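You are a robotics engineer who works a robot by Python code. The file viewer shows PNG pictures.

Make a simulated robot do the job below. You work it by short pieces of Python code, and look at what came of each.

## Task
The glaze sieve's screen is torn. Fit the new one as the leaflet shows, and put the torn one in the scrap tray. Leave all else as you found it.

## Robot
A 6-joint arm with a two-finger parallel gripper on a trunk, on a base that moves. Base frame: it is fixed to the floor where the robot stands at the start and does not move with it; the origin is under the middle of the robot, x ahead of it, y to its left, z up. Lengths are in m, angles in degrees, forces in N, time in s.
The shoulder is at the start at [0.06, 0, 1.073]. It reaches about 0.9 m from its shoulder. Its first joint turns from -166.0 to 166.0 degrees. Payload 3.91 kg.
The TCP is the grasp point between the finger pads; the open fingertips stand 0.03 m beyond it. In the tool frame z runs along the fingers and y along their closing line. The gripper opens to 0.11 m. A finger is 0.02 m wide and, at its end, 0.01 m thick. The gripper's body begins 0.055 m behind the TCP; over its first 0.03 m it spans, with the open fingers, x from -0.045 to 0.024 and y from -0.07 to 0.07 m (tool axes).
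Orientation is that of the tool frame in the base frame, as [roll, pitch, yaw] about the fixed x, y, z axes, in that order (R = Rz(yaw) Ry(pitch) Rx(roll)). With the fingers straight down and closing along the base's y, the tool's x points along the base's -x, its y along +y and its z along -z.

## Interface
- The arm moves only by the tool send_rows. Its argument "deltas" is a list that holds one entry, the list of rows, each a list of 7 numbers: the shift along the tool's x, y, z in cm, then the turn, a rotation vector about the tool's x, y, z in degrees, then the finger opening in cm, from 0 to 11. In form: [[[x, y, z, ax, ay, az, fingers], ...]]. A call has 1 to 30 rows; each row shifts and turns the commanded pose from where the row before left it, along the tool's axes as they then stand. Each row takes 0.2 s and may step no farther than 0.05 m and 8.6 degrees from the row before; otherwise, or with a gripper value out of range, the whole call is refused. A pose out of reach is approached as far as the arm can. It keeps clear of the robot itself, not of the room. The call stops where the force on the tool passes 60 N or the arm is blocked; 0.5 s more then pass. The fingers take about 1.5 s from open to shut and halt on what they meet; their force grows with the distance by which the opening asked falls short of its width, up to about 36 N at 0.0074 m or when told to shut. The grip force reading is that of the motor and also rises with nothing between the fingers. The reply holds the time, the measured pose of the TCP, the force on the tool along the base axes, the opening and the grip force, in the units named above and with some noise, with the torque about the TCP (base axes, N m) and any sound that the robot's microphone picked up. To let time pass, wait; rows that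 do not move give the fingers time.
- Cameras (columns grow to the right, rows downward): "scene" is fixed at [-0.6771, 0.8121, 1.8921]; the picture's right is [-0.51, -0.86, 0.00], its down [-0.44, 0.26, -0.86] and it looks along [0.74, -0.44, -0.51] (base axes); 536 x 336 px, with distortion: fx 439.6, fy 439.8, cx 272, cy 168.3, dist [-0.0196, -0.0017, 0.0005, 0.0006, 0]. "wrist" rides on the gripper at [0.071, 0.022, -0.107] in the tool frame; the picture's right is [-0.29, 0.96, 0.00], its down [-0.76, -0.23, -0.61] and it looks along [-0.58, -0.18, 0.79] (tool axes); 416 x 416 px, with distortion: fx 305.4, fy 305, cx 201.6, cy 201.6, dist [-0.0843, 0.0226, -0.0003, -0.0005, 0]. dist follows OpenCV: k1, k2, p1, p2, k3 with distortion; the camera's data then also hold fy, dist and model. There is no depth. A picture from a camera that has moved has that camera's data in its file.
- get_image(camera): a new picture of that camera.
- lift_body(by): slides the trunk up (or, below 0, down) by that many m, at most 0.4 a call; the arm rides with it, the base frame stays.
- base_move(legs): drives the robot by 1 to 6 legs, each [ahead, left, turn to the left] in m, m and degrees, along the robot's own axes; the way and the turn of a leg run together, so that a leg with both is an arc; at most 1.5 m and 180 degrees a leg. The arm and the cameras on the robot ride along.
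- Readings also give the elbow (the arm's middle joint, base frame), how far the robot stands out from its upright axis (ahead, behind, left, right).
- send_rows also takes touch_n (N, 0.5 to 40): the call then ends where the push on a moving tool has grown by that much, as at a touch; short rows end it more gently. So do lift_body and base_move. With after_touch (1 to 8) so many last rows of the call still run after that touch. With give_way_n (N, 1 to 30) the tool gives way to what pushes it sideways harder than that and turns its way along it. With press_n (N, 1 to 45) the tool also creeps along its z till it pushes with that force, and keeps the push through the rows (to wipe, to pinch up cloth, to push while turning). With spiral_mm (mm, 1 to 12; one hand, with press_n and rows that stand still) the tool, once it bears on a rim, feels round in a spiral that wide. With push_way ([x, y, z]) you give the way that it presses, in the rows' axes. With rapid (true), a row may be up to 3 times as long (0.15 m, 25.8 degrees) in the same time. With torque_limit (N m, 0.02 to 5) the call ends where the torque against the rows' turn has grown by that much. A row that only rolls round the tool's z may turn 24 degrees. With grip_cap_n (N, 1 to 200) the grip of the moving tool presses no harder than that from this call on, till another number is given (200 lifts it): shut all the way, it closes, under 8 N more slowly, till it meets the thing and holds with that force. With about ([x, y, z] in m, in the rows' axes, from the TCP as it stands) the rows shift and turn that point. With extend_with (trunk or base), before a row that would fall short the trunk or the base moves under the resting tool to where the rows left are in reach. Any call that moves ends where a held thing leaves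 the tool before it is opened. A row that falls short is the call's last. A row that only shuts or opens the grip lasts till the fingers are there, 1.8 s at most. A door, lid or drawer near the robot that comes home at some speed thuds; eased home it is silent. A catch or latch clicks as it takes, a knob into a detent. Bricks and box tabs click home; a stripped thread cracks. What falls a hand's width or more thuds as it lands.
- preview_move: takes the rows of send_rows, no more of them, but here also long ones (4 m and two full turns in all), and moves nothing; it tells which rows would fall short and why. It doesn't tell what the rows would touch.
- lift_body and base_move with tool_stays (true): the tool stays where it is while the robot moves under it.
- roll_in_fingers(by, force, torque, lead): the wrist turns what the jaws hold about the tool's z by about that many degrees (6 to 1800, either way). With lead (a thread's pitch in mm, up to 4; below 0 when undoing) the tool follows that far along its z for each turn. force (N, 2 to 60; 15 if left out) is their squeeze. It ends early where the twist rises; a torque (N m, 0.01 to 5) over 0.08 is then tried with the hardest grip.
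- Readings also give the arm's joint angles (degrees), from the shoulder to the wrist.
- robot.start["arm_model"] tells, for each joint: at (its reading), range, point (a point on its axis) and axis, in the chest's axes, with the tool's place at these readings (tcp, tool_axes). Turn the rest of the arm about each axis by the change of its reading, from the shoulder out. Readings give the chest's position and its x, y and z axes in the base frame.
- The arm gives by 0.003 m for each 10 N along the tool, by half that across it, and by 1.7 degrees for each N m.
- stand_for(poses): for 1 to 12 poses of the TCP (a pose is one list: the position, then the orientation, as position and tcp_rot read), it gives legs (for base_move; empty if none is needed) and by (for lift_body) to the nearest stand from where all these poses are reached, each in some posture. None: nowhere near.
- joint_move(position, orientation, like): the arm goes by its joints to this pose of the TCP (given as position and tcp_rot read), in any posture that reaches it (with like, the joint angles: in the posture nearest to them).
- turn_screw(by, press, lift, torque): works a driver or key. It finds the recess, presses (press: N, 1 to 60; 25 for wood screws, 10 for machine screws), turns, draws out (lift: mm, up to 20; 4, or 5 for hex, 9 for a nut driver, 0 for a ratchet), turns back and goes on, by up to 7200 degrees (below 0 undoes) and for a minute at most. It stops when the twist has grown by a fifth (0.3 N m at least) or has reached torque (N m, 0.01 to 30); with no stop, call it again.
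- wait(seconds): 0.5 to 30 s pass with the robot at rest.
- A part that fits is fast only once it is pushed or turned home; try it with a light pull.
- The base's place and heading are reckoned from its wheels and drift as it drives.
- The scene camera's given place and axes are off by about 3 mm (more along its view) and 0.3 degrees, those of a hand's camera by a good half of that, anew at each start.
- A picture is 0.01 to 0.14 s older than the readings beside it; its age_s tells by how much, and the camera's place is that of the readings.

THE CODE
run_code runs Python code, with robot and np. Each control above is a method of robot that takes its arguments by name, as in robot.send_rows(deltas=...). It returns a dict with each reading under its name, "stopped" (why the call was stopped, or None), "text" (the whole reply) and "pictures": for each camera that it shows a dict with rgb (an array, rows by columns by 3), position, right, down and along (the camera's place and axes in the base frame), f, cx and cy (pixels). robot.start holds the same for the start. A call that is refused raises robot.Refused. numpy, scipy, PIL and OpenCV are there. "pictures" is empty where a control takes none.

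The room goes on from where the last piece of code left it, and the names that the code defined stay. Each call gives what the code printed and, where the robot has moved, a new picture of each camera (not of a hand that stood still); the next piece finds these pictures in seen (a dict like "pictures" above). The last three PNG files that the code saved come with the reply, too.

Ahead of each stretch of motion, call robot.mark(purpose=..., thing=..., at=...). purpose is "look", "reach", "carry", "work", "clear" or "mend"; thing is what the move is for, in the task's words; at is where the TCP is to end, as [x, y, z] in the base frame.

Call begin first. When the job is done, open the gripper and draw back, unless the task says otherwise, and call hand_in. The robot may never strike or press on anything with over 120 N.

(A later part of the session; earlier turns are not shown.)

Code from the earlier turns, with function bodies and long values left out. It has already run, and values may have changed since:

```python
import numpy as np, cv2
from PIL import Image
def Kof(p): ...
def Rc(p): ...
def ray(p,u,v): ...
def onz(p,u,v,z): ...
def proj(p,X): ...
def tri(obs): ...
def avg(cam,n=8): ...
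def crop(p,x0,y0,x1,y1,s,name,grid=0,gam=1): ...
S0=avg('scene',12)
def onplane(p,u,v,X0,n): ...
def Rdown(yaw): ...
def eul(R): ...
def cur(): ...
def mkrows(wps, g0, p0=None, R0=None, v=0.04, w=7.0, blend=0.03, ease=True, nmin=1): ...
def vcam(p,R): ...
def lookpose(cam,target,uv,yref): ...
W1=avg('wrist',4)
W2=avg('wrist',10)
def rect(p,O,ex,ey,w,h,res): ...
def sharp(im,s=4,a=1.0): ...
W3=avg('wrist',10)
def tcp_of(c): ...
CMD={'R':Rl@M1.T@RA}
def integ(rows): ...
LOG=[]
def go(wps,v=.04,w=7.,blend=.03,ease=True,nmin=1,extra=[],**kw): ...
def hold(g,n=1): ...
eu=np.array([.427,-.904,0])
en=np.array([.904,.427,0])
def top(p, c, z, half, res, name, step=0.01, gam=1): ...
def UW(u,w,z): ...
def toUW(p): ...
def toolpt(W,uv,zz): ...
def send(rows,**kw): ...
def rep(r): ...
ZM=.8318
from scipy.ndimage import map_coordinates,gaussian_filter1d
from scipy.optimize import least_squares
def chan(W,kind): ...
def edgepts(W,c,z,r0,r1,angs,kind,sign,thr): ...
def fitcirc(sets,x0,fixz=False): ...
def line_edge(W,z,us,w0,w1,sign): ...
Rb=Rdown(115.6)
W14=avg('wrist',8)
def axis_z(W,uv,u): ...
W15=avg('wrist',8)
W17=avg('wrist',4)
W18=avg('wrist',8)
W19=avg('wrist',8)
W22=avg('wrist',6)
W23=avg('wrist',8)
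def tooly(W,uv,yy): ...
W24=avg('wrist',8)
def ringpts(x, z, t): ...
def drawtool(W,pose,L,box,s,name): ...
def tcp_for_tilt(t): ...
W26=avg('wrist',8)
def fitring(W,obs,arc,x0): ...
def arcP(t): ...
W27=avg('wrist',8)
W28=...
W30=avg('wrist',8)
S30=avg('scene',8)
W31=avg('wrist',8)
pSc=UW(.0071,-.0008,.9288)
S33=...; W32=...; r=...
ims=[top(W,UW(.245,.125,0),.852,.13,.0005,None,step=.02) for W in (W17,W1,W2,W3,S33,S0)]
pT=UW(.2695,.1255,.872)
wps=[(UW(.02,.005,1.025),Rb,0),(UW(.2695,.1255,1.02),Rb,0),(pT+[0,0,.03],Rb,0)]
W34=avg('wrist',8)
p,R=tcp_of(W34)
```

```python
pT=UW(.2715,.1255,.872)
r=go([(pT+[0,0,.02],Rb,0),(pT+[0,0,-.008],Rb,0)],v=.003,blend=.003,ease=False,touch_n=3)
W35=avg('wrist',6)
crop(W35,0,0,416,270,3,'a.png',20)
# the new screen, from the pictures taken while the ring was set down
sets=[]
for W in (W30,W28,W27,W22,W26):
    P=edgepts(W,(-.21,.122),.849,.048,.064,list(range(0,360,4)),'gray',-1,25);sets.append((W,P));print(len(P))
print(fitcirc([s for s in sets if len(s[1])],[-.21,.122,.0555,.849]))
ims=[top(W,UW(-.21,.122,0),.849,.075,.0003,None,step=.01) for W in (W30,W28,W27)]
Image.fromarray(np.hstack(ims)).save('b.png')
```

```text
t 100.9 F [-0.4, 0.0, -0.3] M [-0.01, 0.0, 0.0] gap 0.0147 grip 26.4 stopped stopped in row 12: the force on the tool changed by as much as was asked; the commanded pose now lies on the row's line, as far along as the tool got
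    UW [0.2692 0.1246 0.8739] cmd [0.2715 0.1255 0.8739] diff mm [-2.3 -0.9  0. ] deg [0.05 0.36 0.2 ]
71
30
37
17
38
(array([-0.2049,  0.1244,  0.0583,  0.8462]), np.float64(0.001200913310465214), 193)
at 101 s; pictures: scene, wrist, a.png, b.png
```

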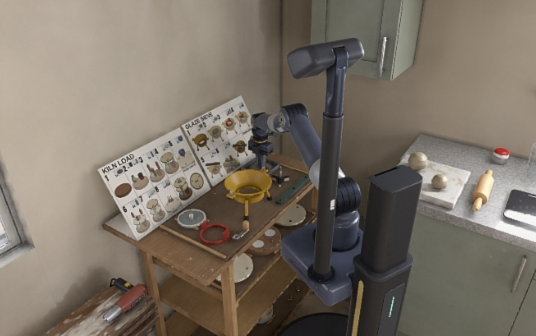

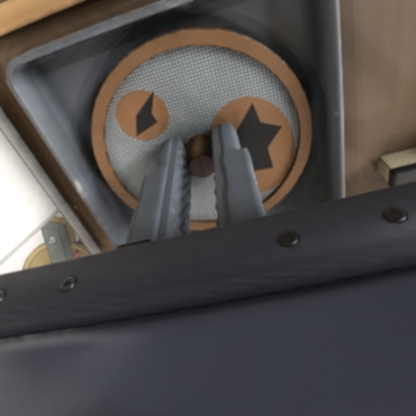

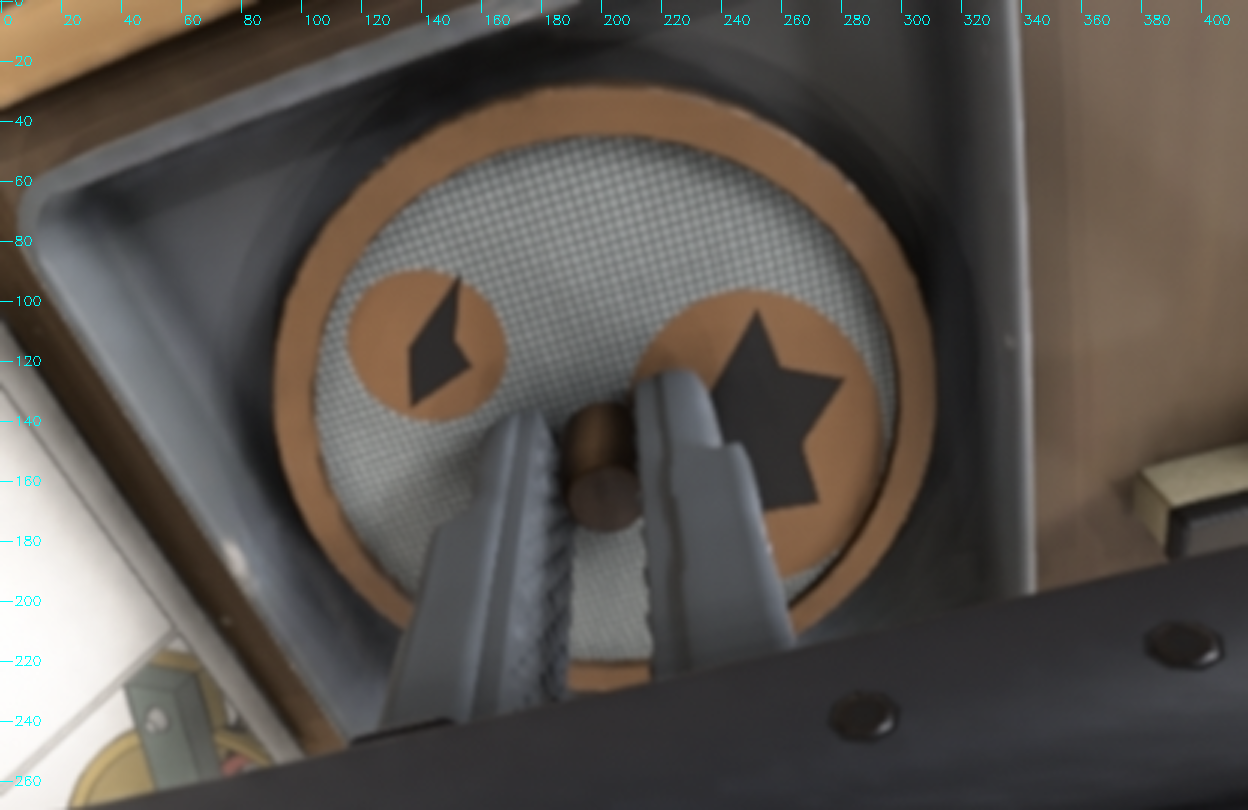

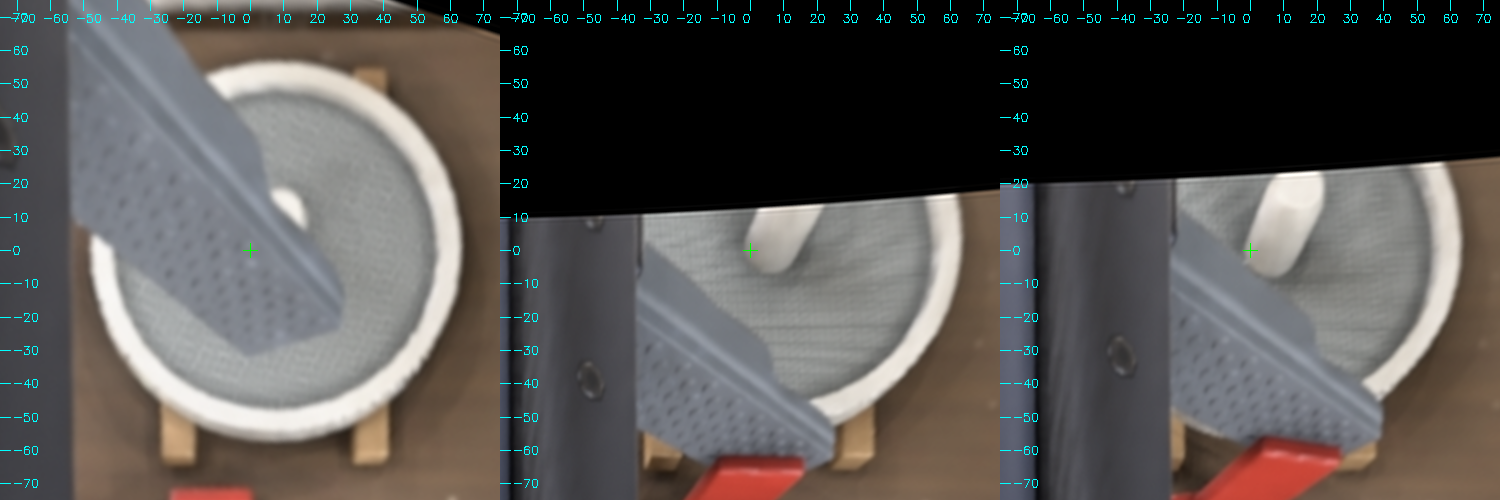

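```python
CMD['p'][2]-=.0005
robot.mark(purpose='clear',thing='torn screen',at=(CMD['p']+[0,0,.04]).tolist())
send(hold(3,1))
pN=UW(-.2025,.1238,.8785)
robot.mark(purpose='reach',thing='new screen',at=pN.tolist())
go([(UW(.2715,.1255,1.0),Rb,3),(UW(-.2025,.1238,1.0),Rb,3),(pN+[0,0,.028],Rb,3)],v=.04,blend=.075,extra=hold(3,1))
W36=avg('wrist',8);print(toUW(tcp_of(W36)[0]))
crop(W36,70,0,330,240,4,'a.png',10)
_=top(W36,UW(-.202,.123,0),.849,.065,.00012,'b.png',step=.005)
```

```text
t 101.7 F [-0.2, 0.0, -0.5] M [-0.01, 0.04, 0.0] gap 0.0297 grip 0.1 stopped None
    mean force: [0.02, -0.11, -0.11]
    UW [0.2694 0.1251 0.8743] cmd [0.2715 0.1255 0.8734] diff mm [-2.1 -0.4  0.9] deg [0.05 0.36 0.2 ]
t 106.6 F [-0.2, 0.4, 0.2] M [-0.02, -0.01, -0.03] gap 0.0297 grip 0.0 stopped None
    UW [-0.2062  0.1237  0.9072] cmd [-0.2025  0.1238  0.9065] diff mm [-3.7 -0.1  0.7] deg [ 0.22 -0.    0.1 ]
[-0.2063  0.1232  0.9078]
at 107 s; pictures: scene, wrist, a.png, b.png
```

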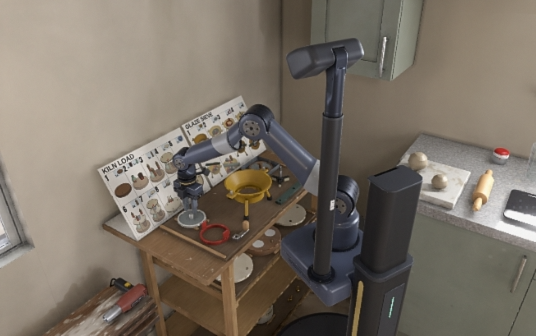

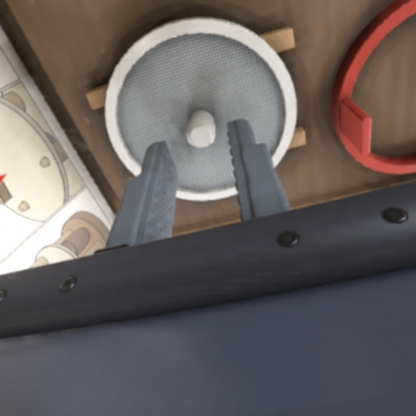

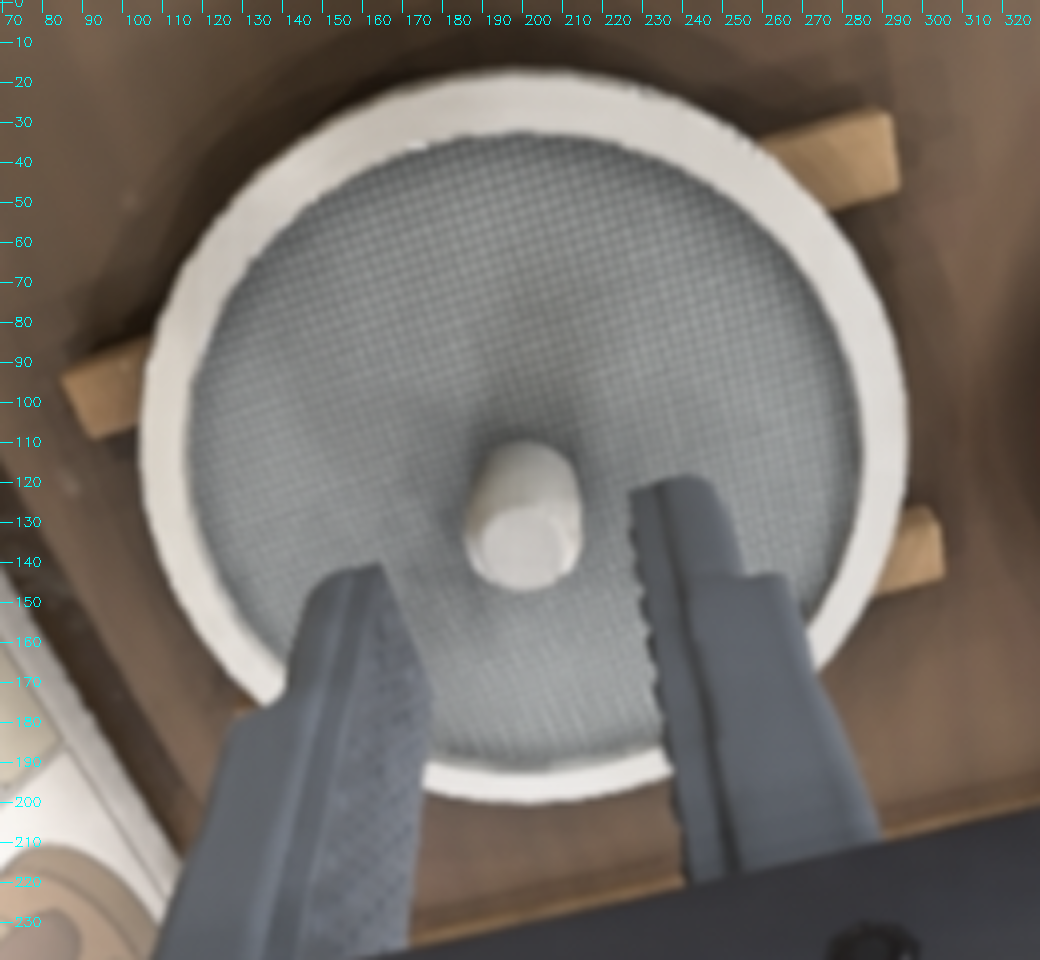

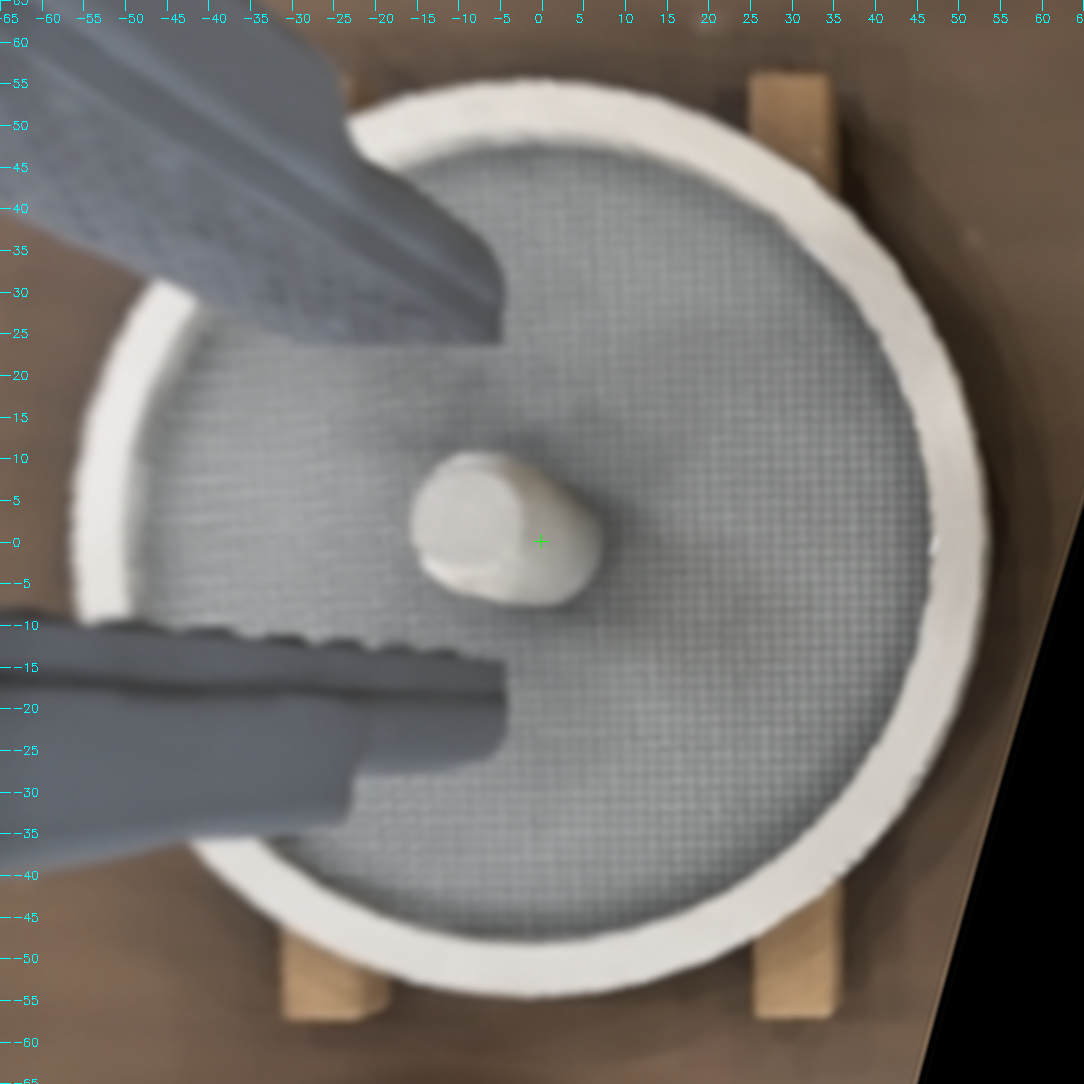

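```python
pN=UW(-.2022,.1239,.8795)
r=go([(pN,Rb,2.6)],v=.005,ease=False,touch_n=4,grip_cap_n=28)
if not r['stopped']:
    r=send(hold(0,1))
    W37=avg('wrist',8);print(toUW(tcp_of(W37)[0]))
    Image.fromarray(np.hstack([W32['rgb'][:250,70:330],W37['rgb'][:250,70:330]])).resize((1560,750),Image.BICUBIC).save('a.png')
```

```text
t 108.5 F [-0.5, -0.1, 0.3] M [-0.04, -0.01, 0.04] gap 0.0259 grip 0.0 stopped None
    UW [-0.2039  0.1233  0.88  ] cmd [-0.2022  0.1239  0.8795] diff mm [-1.7 -0.6  0.5] deg [-0.08  0.4   0.1 ]
t 109.5 F [-0.4, 0.2, -0.5] M [0.0, 0.02, 0.01] gap 0.0148 grip 25.5 stopped None
    mean force: [0.02, -0.06, 0.05]
    UW [-0.2042  0.1236  0.8801] cmd [-0.2022  0.1239  0.8795] diff mm [-2.  -0.3  0.6] deg [-0.04  0.31  0.1 ]
[-0.2031  0.1231  0.8804]
at 110 s; pictures: scene, wrist, a.png
```

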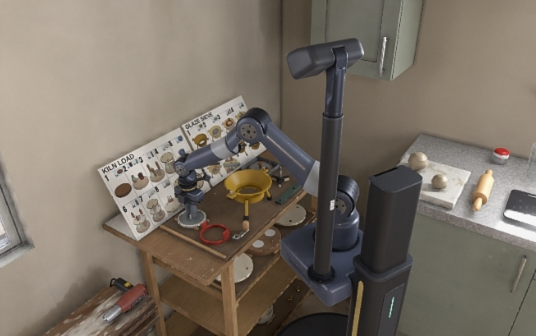

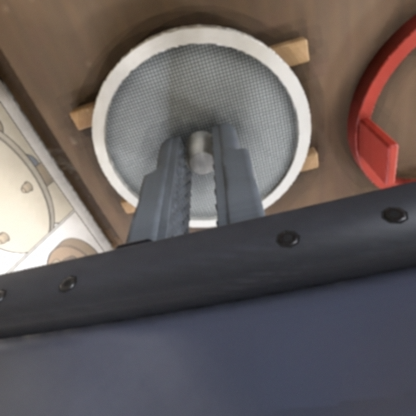

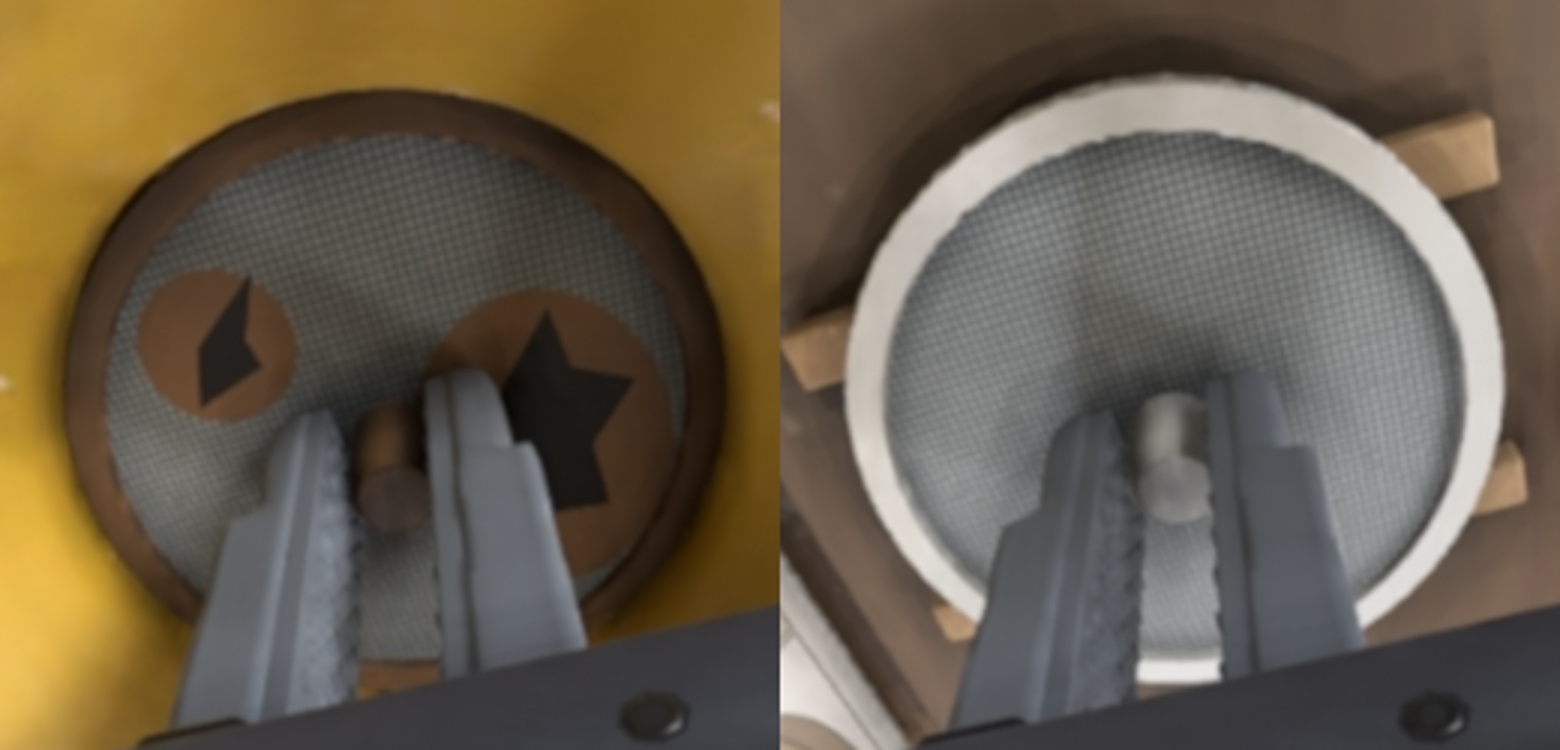

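```python
pNs=UW(.0072,-.0008,.930)
robot.mark(purpose='carry',thing='new screen',at=pNs.tolist())
go([(UW(-.2022,.1239,1.028),Rb,0),(UW(.0072,-.0008,1.028),Rb,0),(pNs+[0,0,.026],Rb,0)],v=.03,blend=.045,extra=hold(0,2))
W38=avg('wrist',8);print(toUW(tcp_of(W38)[0]))
crop(W38,0,0,416,270,3,'a.png',20)
def blob(W,uv,r=5):
    I=W['rgb'].astype(float)[...,2];x,y=int(round(uv[0])),int(round(uv[1]))
    P=cv2.GaussianBlur(I,(0,0),1.2)[max(y-7,0):y+8,x-7:x+8];j,i=np.unravel_index(P.argmax(),P.shape);y=max(y-7,0)+j;x=x-7+i
    P=I[max(y-r,0):y+r+1,x-r:x+r+1];w=np.clip(P-np.percentile(P,60),0,None)**2;Y,X=np.mgrid[max(y-r,0):y+r+1,x-r:x+r+1]
    return np.array([(w*X).sum(),(w*Y).sum()])/w.sum()
refs={'W18':(W18,(96,89),(291,13)),'W19':(W19,(88,103),(306,21)),'W24':(W24,(124,64.5),(270,6)),'W31':(W31,(89,101),(308,19.5)),'W15':(W15,(103,81.5),(286.5,10)),'W32':(W32,(70,127),(326,36.5)),'W14':(W14,(110,70.7),(275,5)),'W23':(W23,(99.5,113),(308,39))}
SP=[tri([(W,*blob(W,a)) for W,a,b in refs.values()]),tri([(W,*blob(W,b)) for W,a,b in refs.values()])]
print([(toUW(X),r) for X,r in SP]);SP=[X for X,r in SP]
def bowl_off(W):
    # shift of the bowl as this picture's pose sees it (u,w,z), from two specks on its wall
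    ob=[blob(W,proj(W,X)[0]) for X in SP]
    f=lambda d:np.concatenate([proj(W,X+d[0]*eu+d[1]*en+[0,0,d[2]])[0]-o for X,o in zip(SP,ob)])
    s=least_squares(f,[0,0,0.],x_scale=.001);return s.x,np.abs(s.fun).max()
for k,(W,a,b) in list(refs.items())+[('W38',(W38,0,0))]:
    d,res=bowl_off(W);print(k,'tcp rel. bowl',toUW(tcp_of(W)[0])-d,'off',d,round(res,2))
```

```text
t 113.4 F [-0.1, -0.9, -0.2] M [-0.01, 0.0, -0.01] gap 0.0148 grip 25.7 stopped None
    mean force: [0.13, -0.3, -0.68]
    UW [ 0.0059 -0.0019  0.9564] cmd [ 0.0072 -0.0008  0.956 ] diff mm [-1.3 -1.1  0.4] deg [-0.04  0.31  0.1 ]
[ 0.0063 -0.0014  0.9568]
[(array([0.0427, 0.0477, 0.9141]), [0.0002, 0.001, 0.0002, 0.0018, 0.0008, 0.0007, 0.0002, 0.0016]), (array([ 0.0509, -0.0578,  0.9283]), [0.0004, 0.001, 0.0002, 0.0012, 0.0007, 0.0008, 0.0002, 0.0015])]
W18 tcp rel. bowl [ 0.0036 -0.0019  0.9768] off [-0.0001  0.0003 -0.0002] 0.01
W19 tcp rel. bowl [ 0.0052 -0.001   0.9568] off [ 0.0007 -0.0006 -0.0004] 0.09
W24 tcp rel. bowl [ 0.0059 -0.0005  1.04  ] off [-0.0002 -0.      0.    ] 0.02
W31 tcp rel. bowl [ 0.0047 -0.0001  0.9568] off [-0.0006 -0.0014 -0.001 ] 0.12
W15 tcp rel. bowl [ 0.0041 -0.0013  0.9898] off [0.0008 0.0001 0.0009] 0.08
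W32 tcp rel. bowl [ 0.0066 -0.0019  0.9303] off [ 0.0005  0.0006 -0.0002] 0.2
W14 tcp rel. bowl [ 0.0029 -0.0019  1.0117] off [-0.0001 -0.0001  0.0003] 0.12
W23 tcp rel. bowl [ 0.013  -0.0001  0.9609] off [-0.0009  0.0012  0.0008] 0.27
W38 tcp rel. bowl [ 0.0093 -0.      0.9614] off [-0.0031 -0.0014 -0.0046] 7.65
at 113 s; pictures: scene, wrist, a.png
```

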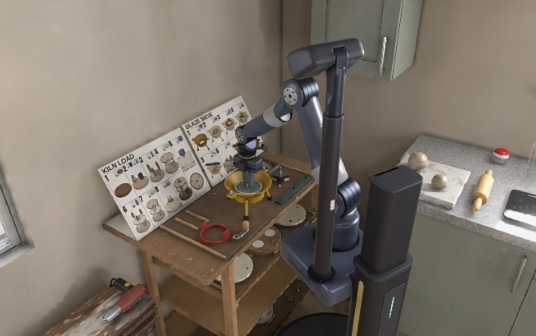

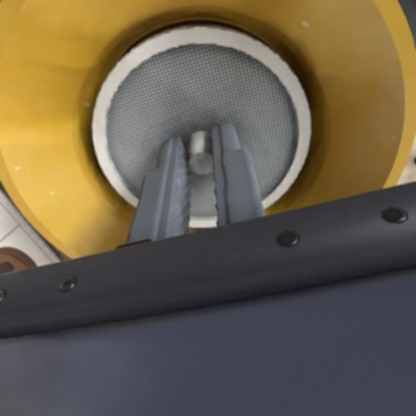

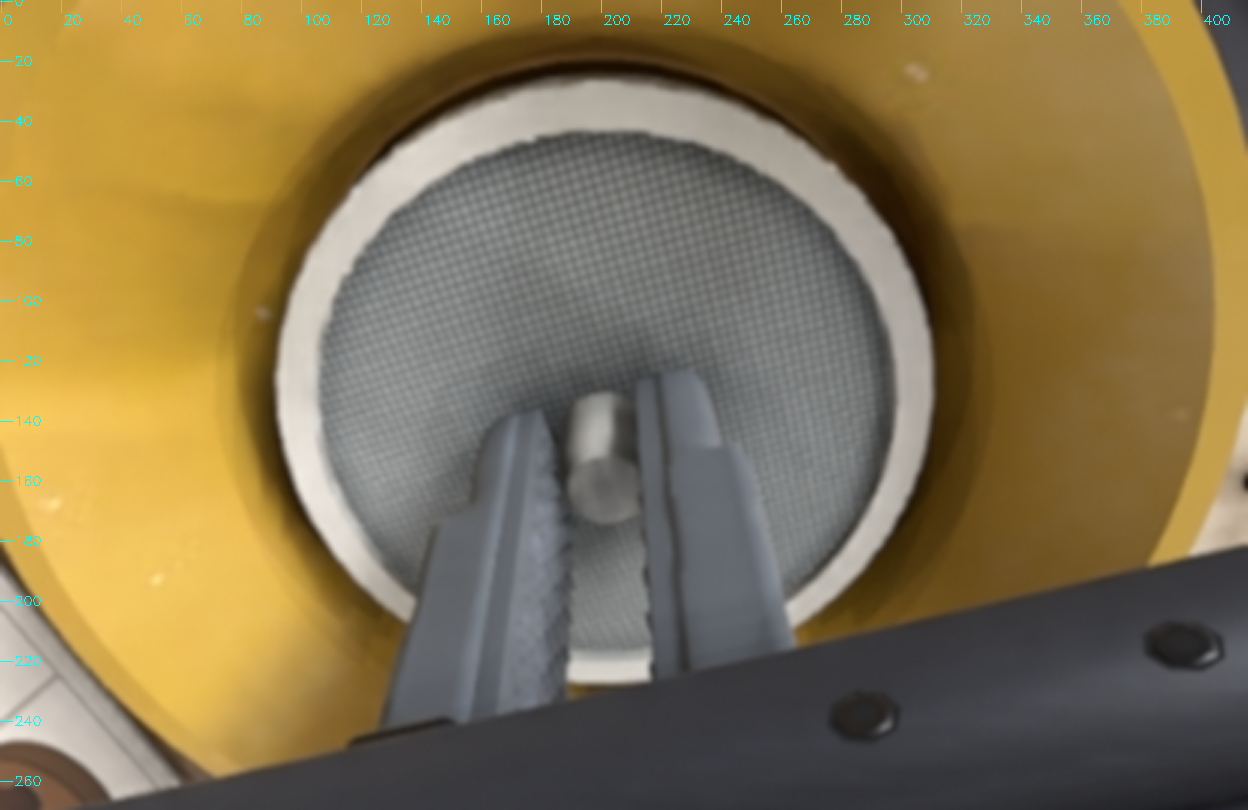

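```python
def bowl_off2(W,ob):
    f=lambda d:np.concatenate([proj(W,X+d[0]*eu+d[1]*en+[0,0,d[2]])[0]-o for X,o in zip(SP,ob)])
    s=least_squares(f,[0,0,0.],x_scale=.001);return toUW(tcp_of(W)[0])-s.x,np.abs(s.fun).max()
rel,res=bowl_off2(W38,[(87.4,104),blob(W38,(305,24))]);print(rel,res)
d=np.array([.0059,-.0016])-rel[:2];print(d)
d=np.clip(d,-.002,.002)
pNs=UW(.0072+d[0],-.0008+d[1],.930)
r=go([(pNs+[0,0,.018],Rb,0),(pNs+[0,0,-.005],Rb,0)],v=.0025,blend=.003,ease=False,touch_n=5)
W39=avg('wrist',8);print(toUW(tcp_of(W39)[0]))
Image.fromarray(np.hstack([W32['rgb'][:250,60:340],W39['rgb'][:250,60:340]])).resize((1680,750),Image.BICUBIC).save('a.png')
```

```text
[ 0.006  -0.0017  0.957 ] 0.08181068328190122
[-0.0001  0.0001]
t 116.5 F [-0.7, 0.1, 0.1] M [0.02, 0.0, -0.03] gap 0.0148 grip 25.3 stopped stopped in row 13: the force on the tool changed by as much as was asked; the commanded pose now lies on the row's line, as far along as the tool got
    UW [ 0.0064 -0.0023  0.9319] cmd [ 0.0071 -0.0007  0.9319] diff mm [-0.7 -1.6  0. ] deg [-0.04  0.31  0.1 ]
[ 0.0061 -0.0013  0.9329]
at 116 s; pictures: scene, wrist, a.png
```

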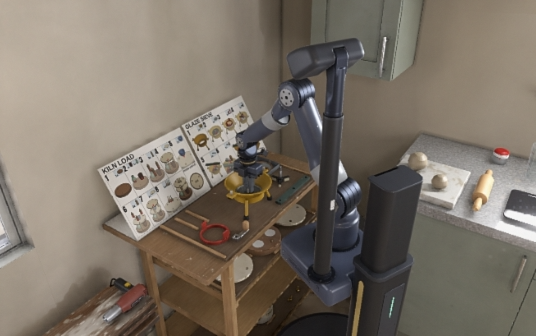

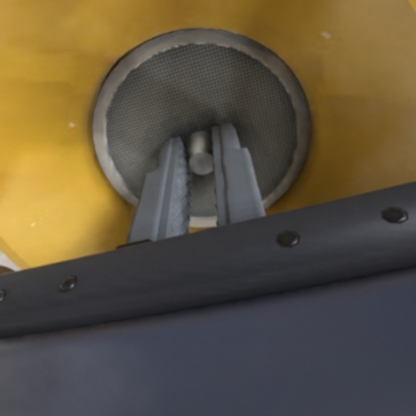

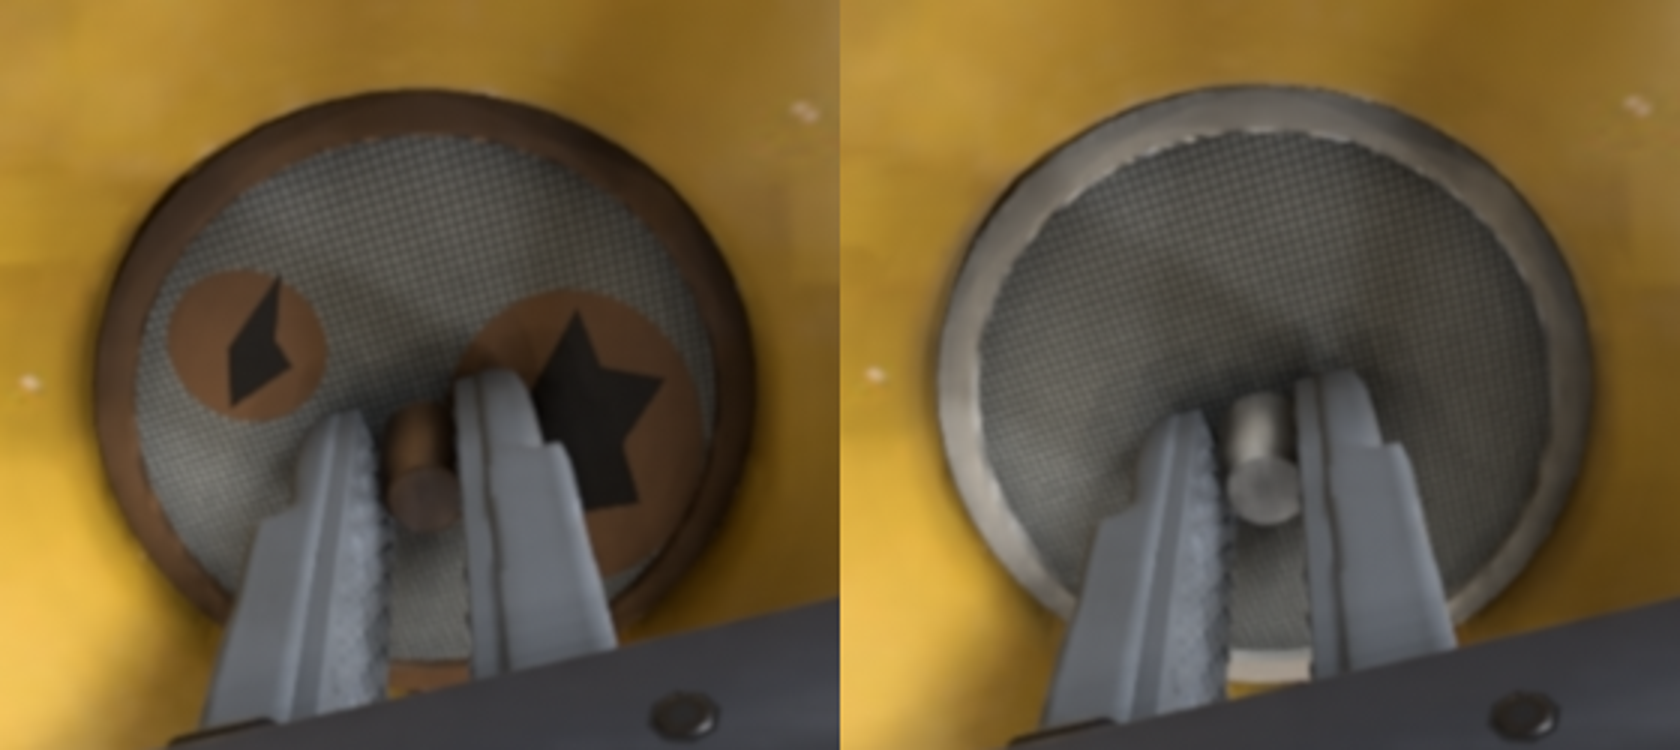

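```python
def rimfit(W,kind,sign,thr,c=(.007,-.001),z=.9005,r0=.044,r1=.052,r=.048,skip=lambda a:False,tilt=False):
    P=edgepts(W,c,z,r0,r1,[a for a in range(-110,111,3) if not skip(a)],kind,sign,thr)
    rays=[ray(W,*uv) for uv in P];o=np.array([toUW(a) for a,b in rays]);d=np.array([[b@eu,b@en,b[2]] for a,b in rays])
    def f(x):
        q=o+d*((x[2]-o[:,2])/d[:,2])[:,None];return np.hypot(q[:,0]-x[0],q[:,1]-x[1])-r
    s=least_squares(f,[c[0],c[1],z],loss='soft_l1',f_scale=.0002,x_scale=.001);return s.x,len(P),round(float(np.median(abs(s.fun))),5)
for k,W,kind,sg,th in (('old seated',W32,'red',1,.05),('old seated',W31,'red',1,.05),('old seated',W24,'red',1,.05),('new',W39,'gray',1,8)):
    x,n,m=rimfit(W,kind,sg,th);d,res=bowl_off(W);print(k,x-d,n,m,'tcp',toUW(tcp_of(W)[0])-d,res)
# pin top in the tool frame
for W,uv in ((W32,(201,166.3)),(W39,(201.8,163.2))): print(toolpt(W,uv,.015))
```

```text
old seated [ 0.0091 -0.0023  0.9001] 72 0.0001 tcp [ 0.0066 -0.0019  0.9303] 0.1997564393256397
old seated [ 0.0091 -0.0014  0.9004] 72 0.00012 tcp [ 0.0047 -0.0001  0.9568] 0.12173264052763955
old seated [ 0.0092 -0.0013  0.9022] 72 0.00013 tcp [ 0.0059 -0.0005  1.04  ] 0.020883183306963815
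new [ 0.009  -0.0022  0.9003] 74 0.00019 tcp [ 0.0064 -0.0018  0.9328] 0.10705582089588006
[ 0.0012 -0.0004  0.015 ]
[0.0026 0.0005 0.015 ]
at 116 s; pictures: none, as the robot has not moved
```

```python
CMD['p'][2]=.9318
robot.mark(purpose='clear',thing='new screen',at=(CMD['p']+[0,0,.04]).tolist())
send(hold(3,1))
W40=avg('wrist',6)
x,n,m=rimfit(W40,'gray',1,8);d,res=bowl_off(W40);print('released',x-d,n,m)
ZT=ZM+.040
tb=[toUW(onz(W30,*uv,ZT)) for uv in [(153.5,178),(159.5,204.3),(289.3,143),(294.8,172.8)]];print(np.array(tb))
c=np.mean(tb,0);a=(tb[0]+tb[1]-tb[2]-tb[3])/2;print(c,a,np.degrees(np.arctan2(-a[0],a[1])))
_=top(W30,UW(c[0],c[1],0),ZT,.07,.00014,'a.png',step=.005)
```

```text
t 117.0 F [-0.5, 0.2, -0.3] M [-0.03, 0.01, -0.01] gap 0.0296 grip 0.1 stopped None
    mean force: [0.12, 0.1, -0.06]
    UW [ 0.0059 -0.0002  0.9307] cmd [ 0.0071 -0.0007  0.9318] diff mm [-1.3  0.4 -1.1] deg [-0.08  0.4   0.1 ]
released [ 0.009  -0.0023  0.9004] 72 0.00018
[[-0.2111  0.0409  0.8718]
 [-0.2321  0.0415  0.8718]
 [-0.2104 -0.0641  0.8718]
 [-0.2323 -0.0633  0.8718]]
[-0.2215 -0.0113  0.8718] [-0.0003  0.1049  0.    ] 0.1452044727673691
at 117 s; pictures: scene, wrist, a.png
```

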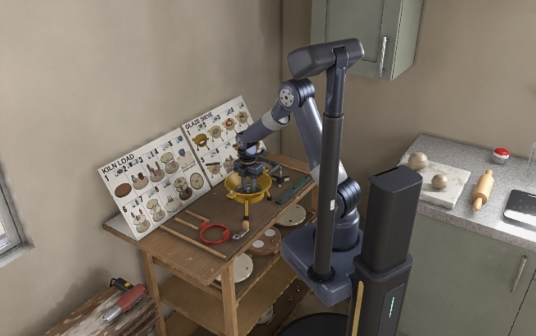

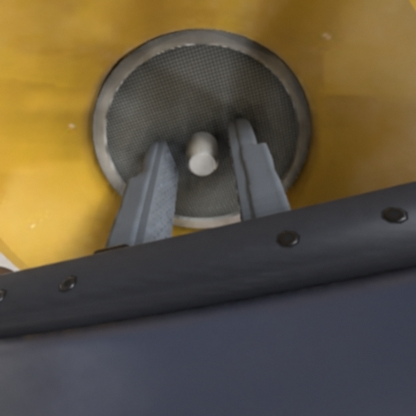

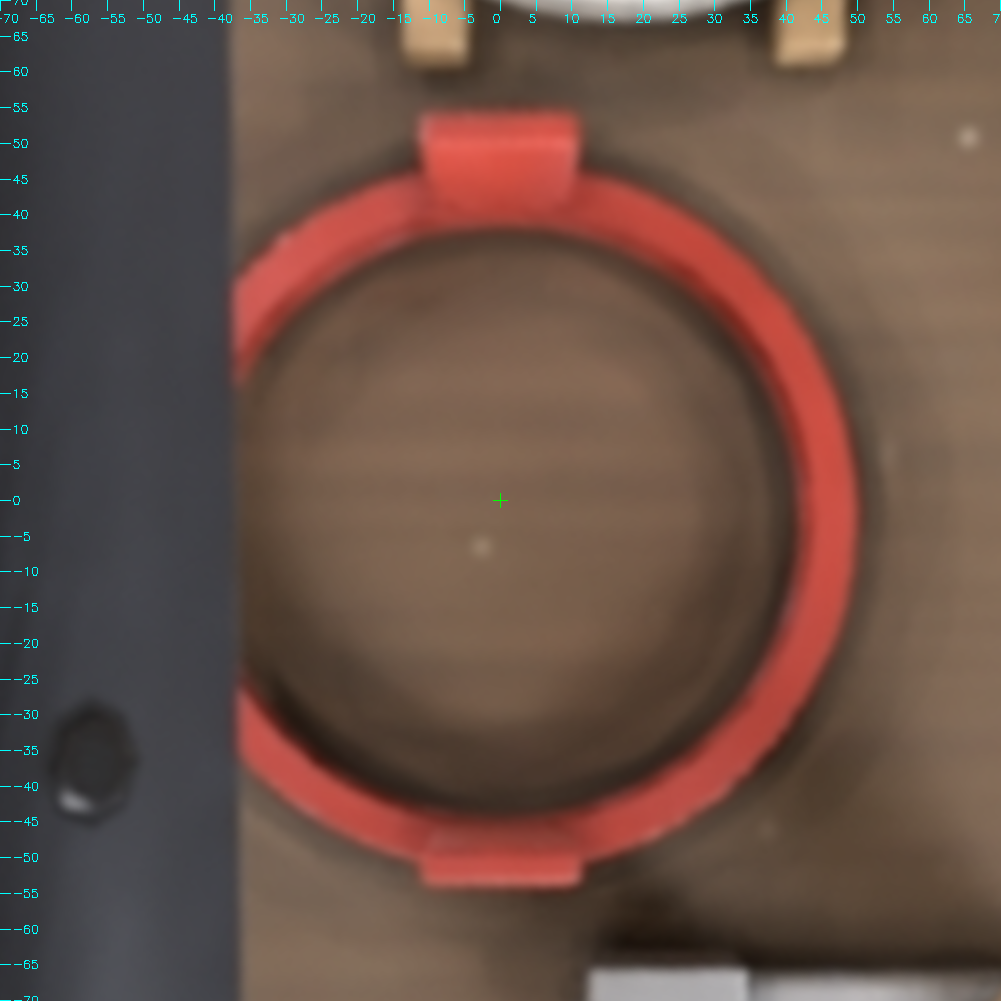

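```python
pR2=UW(-.2222,-.0102,.8895)
robot.mark(purpose='reach',thing='ring',at=pR2.tolist())
go([(UW(.0071,-.0007,1.02),Rb,5),(UW(-.2222,-.0102,1.02),Rb,11),(pR2+[0,0,.023],Rb,11)],v=.035,blend=.05,extra=hold(11,1))
W41=avg('wrist',8);print(toUW(tcp_of(W41)[0]))
def tabs(W,c,z,name):
    im=top(W,UW(c[0],c[1],0),z,.07,.0001,name,step=.005)
    I=im.astype(float)[:,660:740].mean(1);g=gaussian_filter1d(I[:,0]-I[:,1],4,order=1)
    a=100+g[100:260].argmax();b=1170+g[1170:1300].argmin();wa,wb=c[1]+.07-a*.0001,c[1]+.07-b*.0001
    us=[]
    for row in (a+20,b-20):
        I=im.astype(float)[row-5:row+5].mean(0);g=gaussian_filter1d(I[:,0]-I[:,1],4,order=1)
        us.append(c[0]-.07+.0001*((520+g[520:680].argmax())+(720+g[720:880].argmin()))/2)
    return np.mean(us),(wa+wb)/2,wa-wb,np.degrees((us[1]-us[0])/.102)
print(tabs(W41,(-.2215,-.011),.8728,'a.png'))
```

```text
t 120.2 F [-0.1, 0.5, 0.8] M [-0.01, -0.02, 0.0] gap 0.1091 grip 0.0 stopped None
    UW [-0.2236 -0.0125  0.9115] cmd [-0.2222 -0.0102  0.9125] diff mm [-1.4 -2.3 -1. ] deg [-0.18  0.14  0.2 ]
[-0.2222 -0.0103  0.9131]
(np.float64(-0.21772499999999997), np.float64(-0.009499999999999991), np.float64(0.11699999999999999), np.float64(0.8144988264114683))
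at 121 s; pictures: scene, wrist, a.png
```

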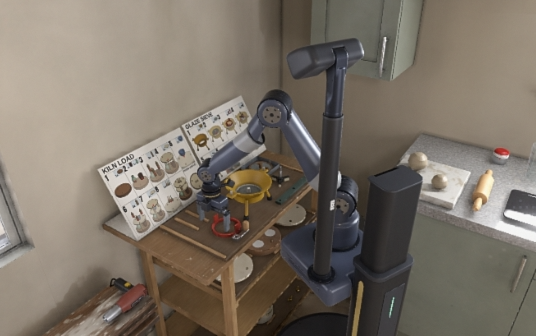

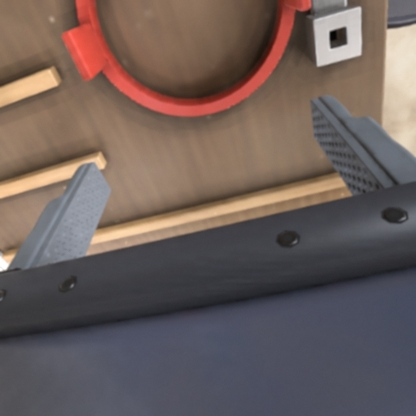

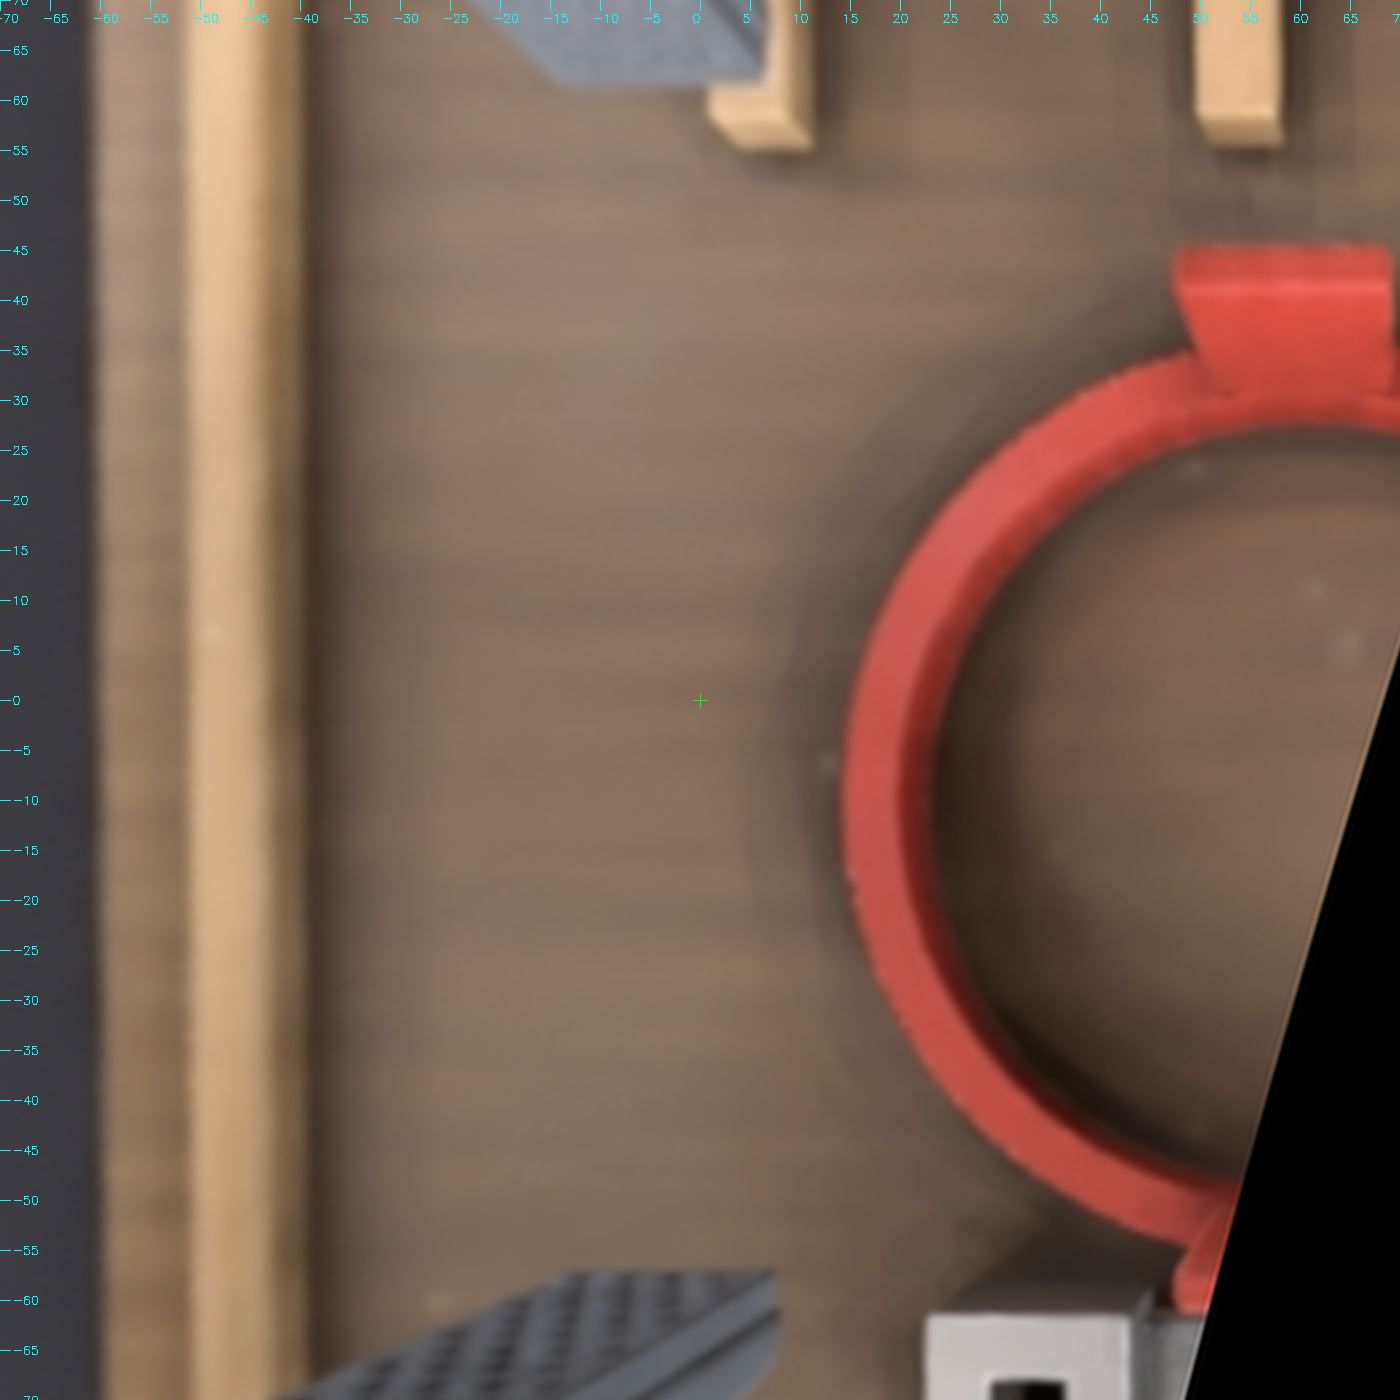

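```python
print(LOG[-1][2])
S41=avg('scene',12)
crop(S30,160,135,330,265,5,'a.png',20,gam=.8);a=np.array(Image.open('a.png'))
crop(S41,160,135,330,265,5,'a.png',20,gam=.8);b=np.array(Image.open('a.png'))
Image.fromarray(np.hstack([a,b])).save('a.png')
dd=np.abs(S41['rgb'].astype(float)-S33['rgb']).mean(2)
Image.fromarray(np.clip(dd*4,0,255).astype(np.uint8)).resize((1608,1008)).save('b.png')
W41b=avg('wrist',8);crop(W41b,0,0,416,200,4,'c.png',20)
```

```text
time_s: 120.2
position: [0.5402, 0.3288, 0.9115]
tcp_rot: [179.8, -0.1, -64.2]
contact_force: [-0.1, 0.5, 0.8]
moment: [-0.01, -0.02, 0.0]
finger_gap: 0.1091
grip_force: 0.0
joint angles: [-47.1, 41.4, 0.0, 90.6, 0.0, 48.0, -68.6]
elbow: [0.3842, 0.1607, 1.3656]
joints allow a turn about the tool's z of: [240.0, -100.0]
trunk travel left (down, up): [-0.513, 0.077]
robot x, y, heading: [0.1748, 0.003, 0.2]
stands out: [0.433, 0.296, 0.388, 0.296]
chest position: [0.1781, 0.0015, 1.0718]
chest axes: [[1.0, 0.0006, -0.0005], [-0.0006, 1.0, -0.0013], [0.0005, 0.0013, 1.0]]
at 121 s; pictures: a.png, b.png, c.png
```

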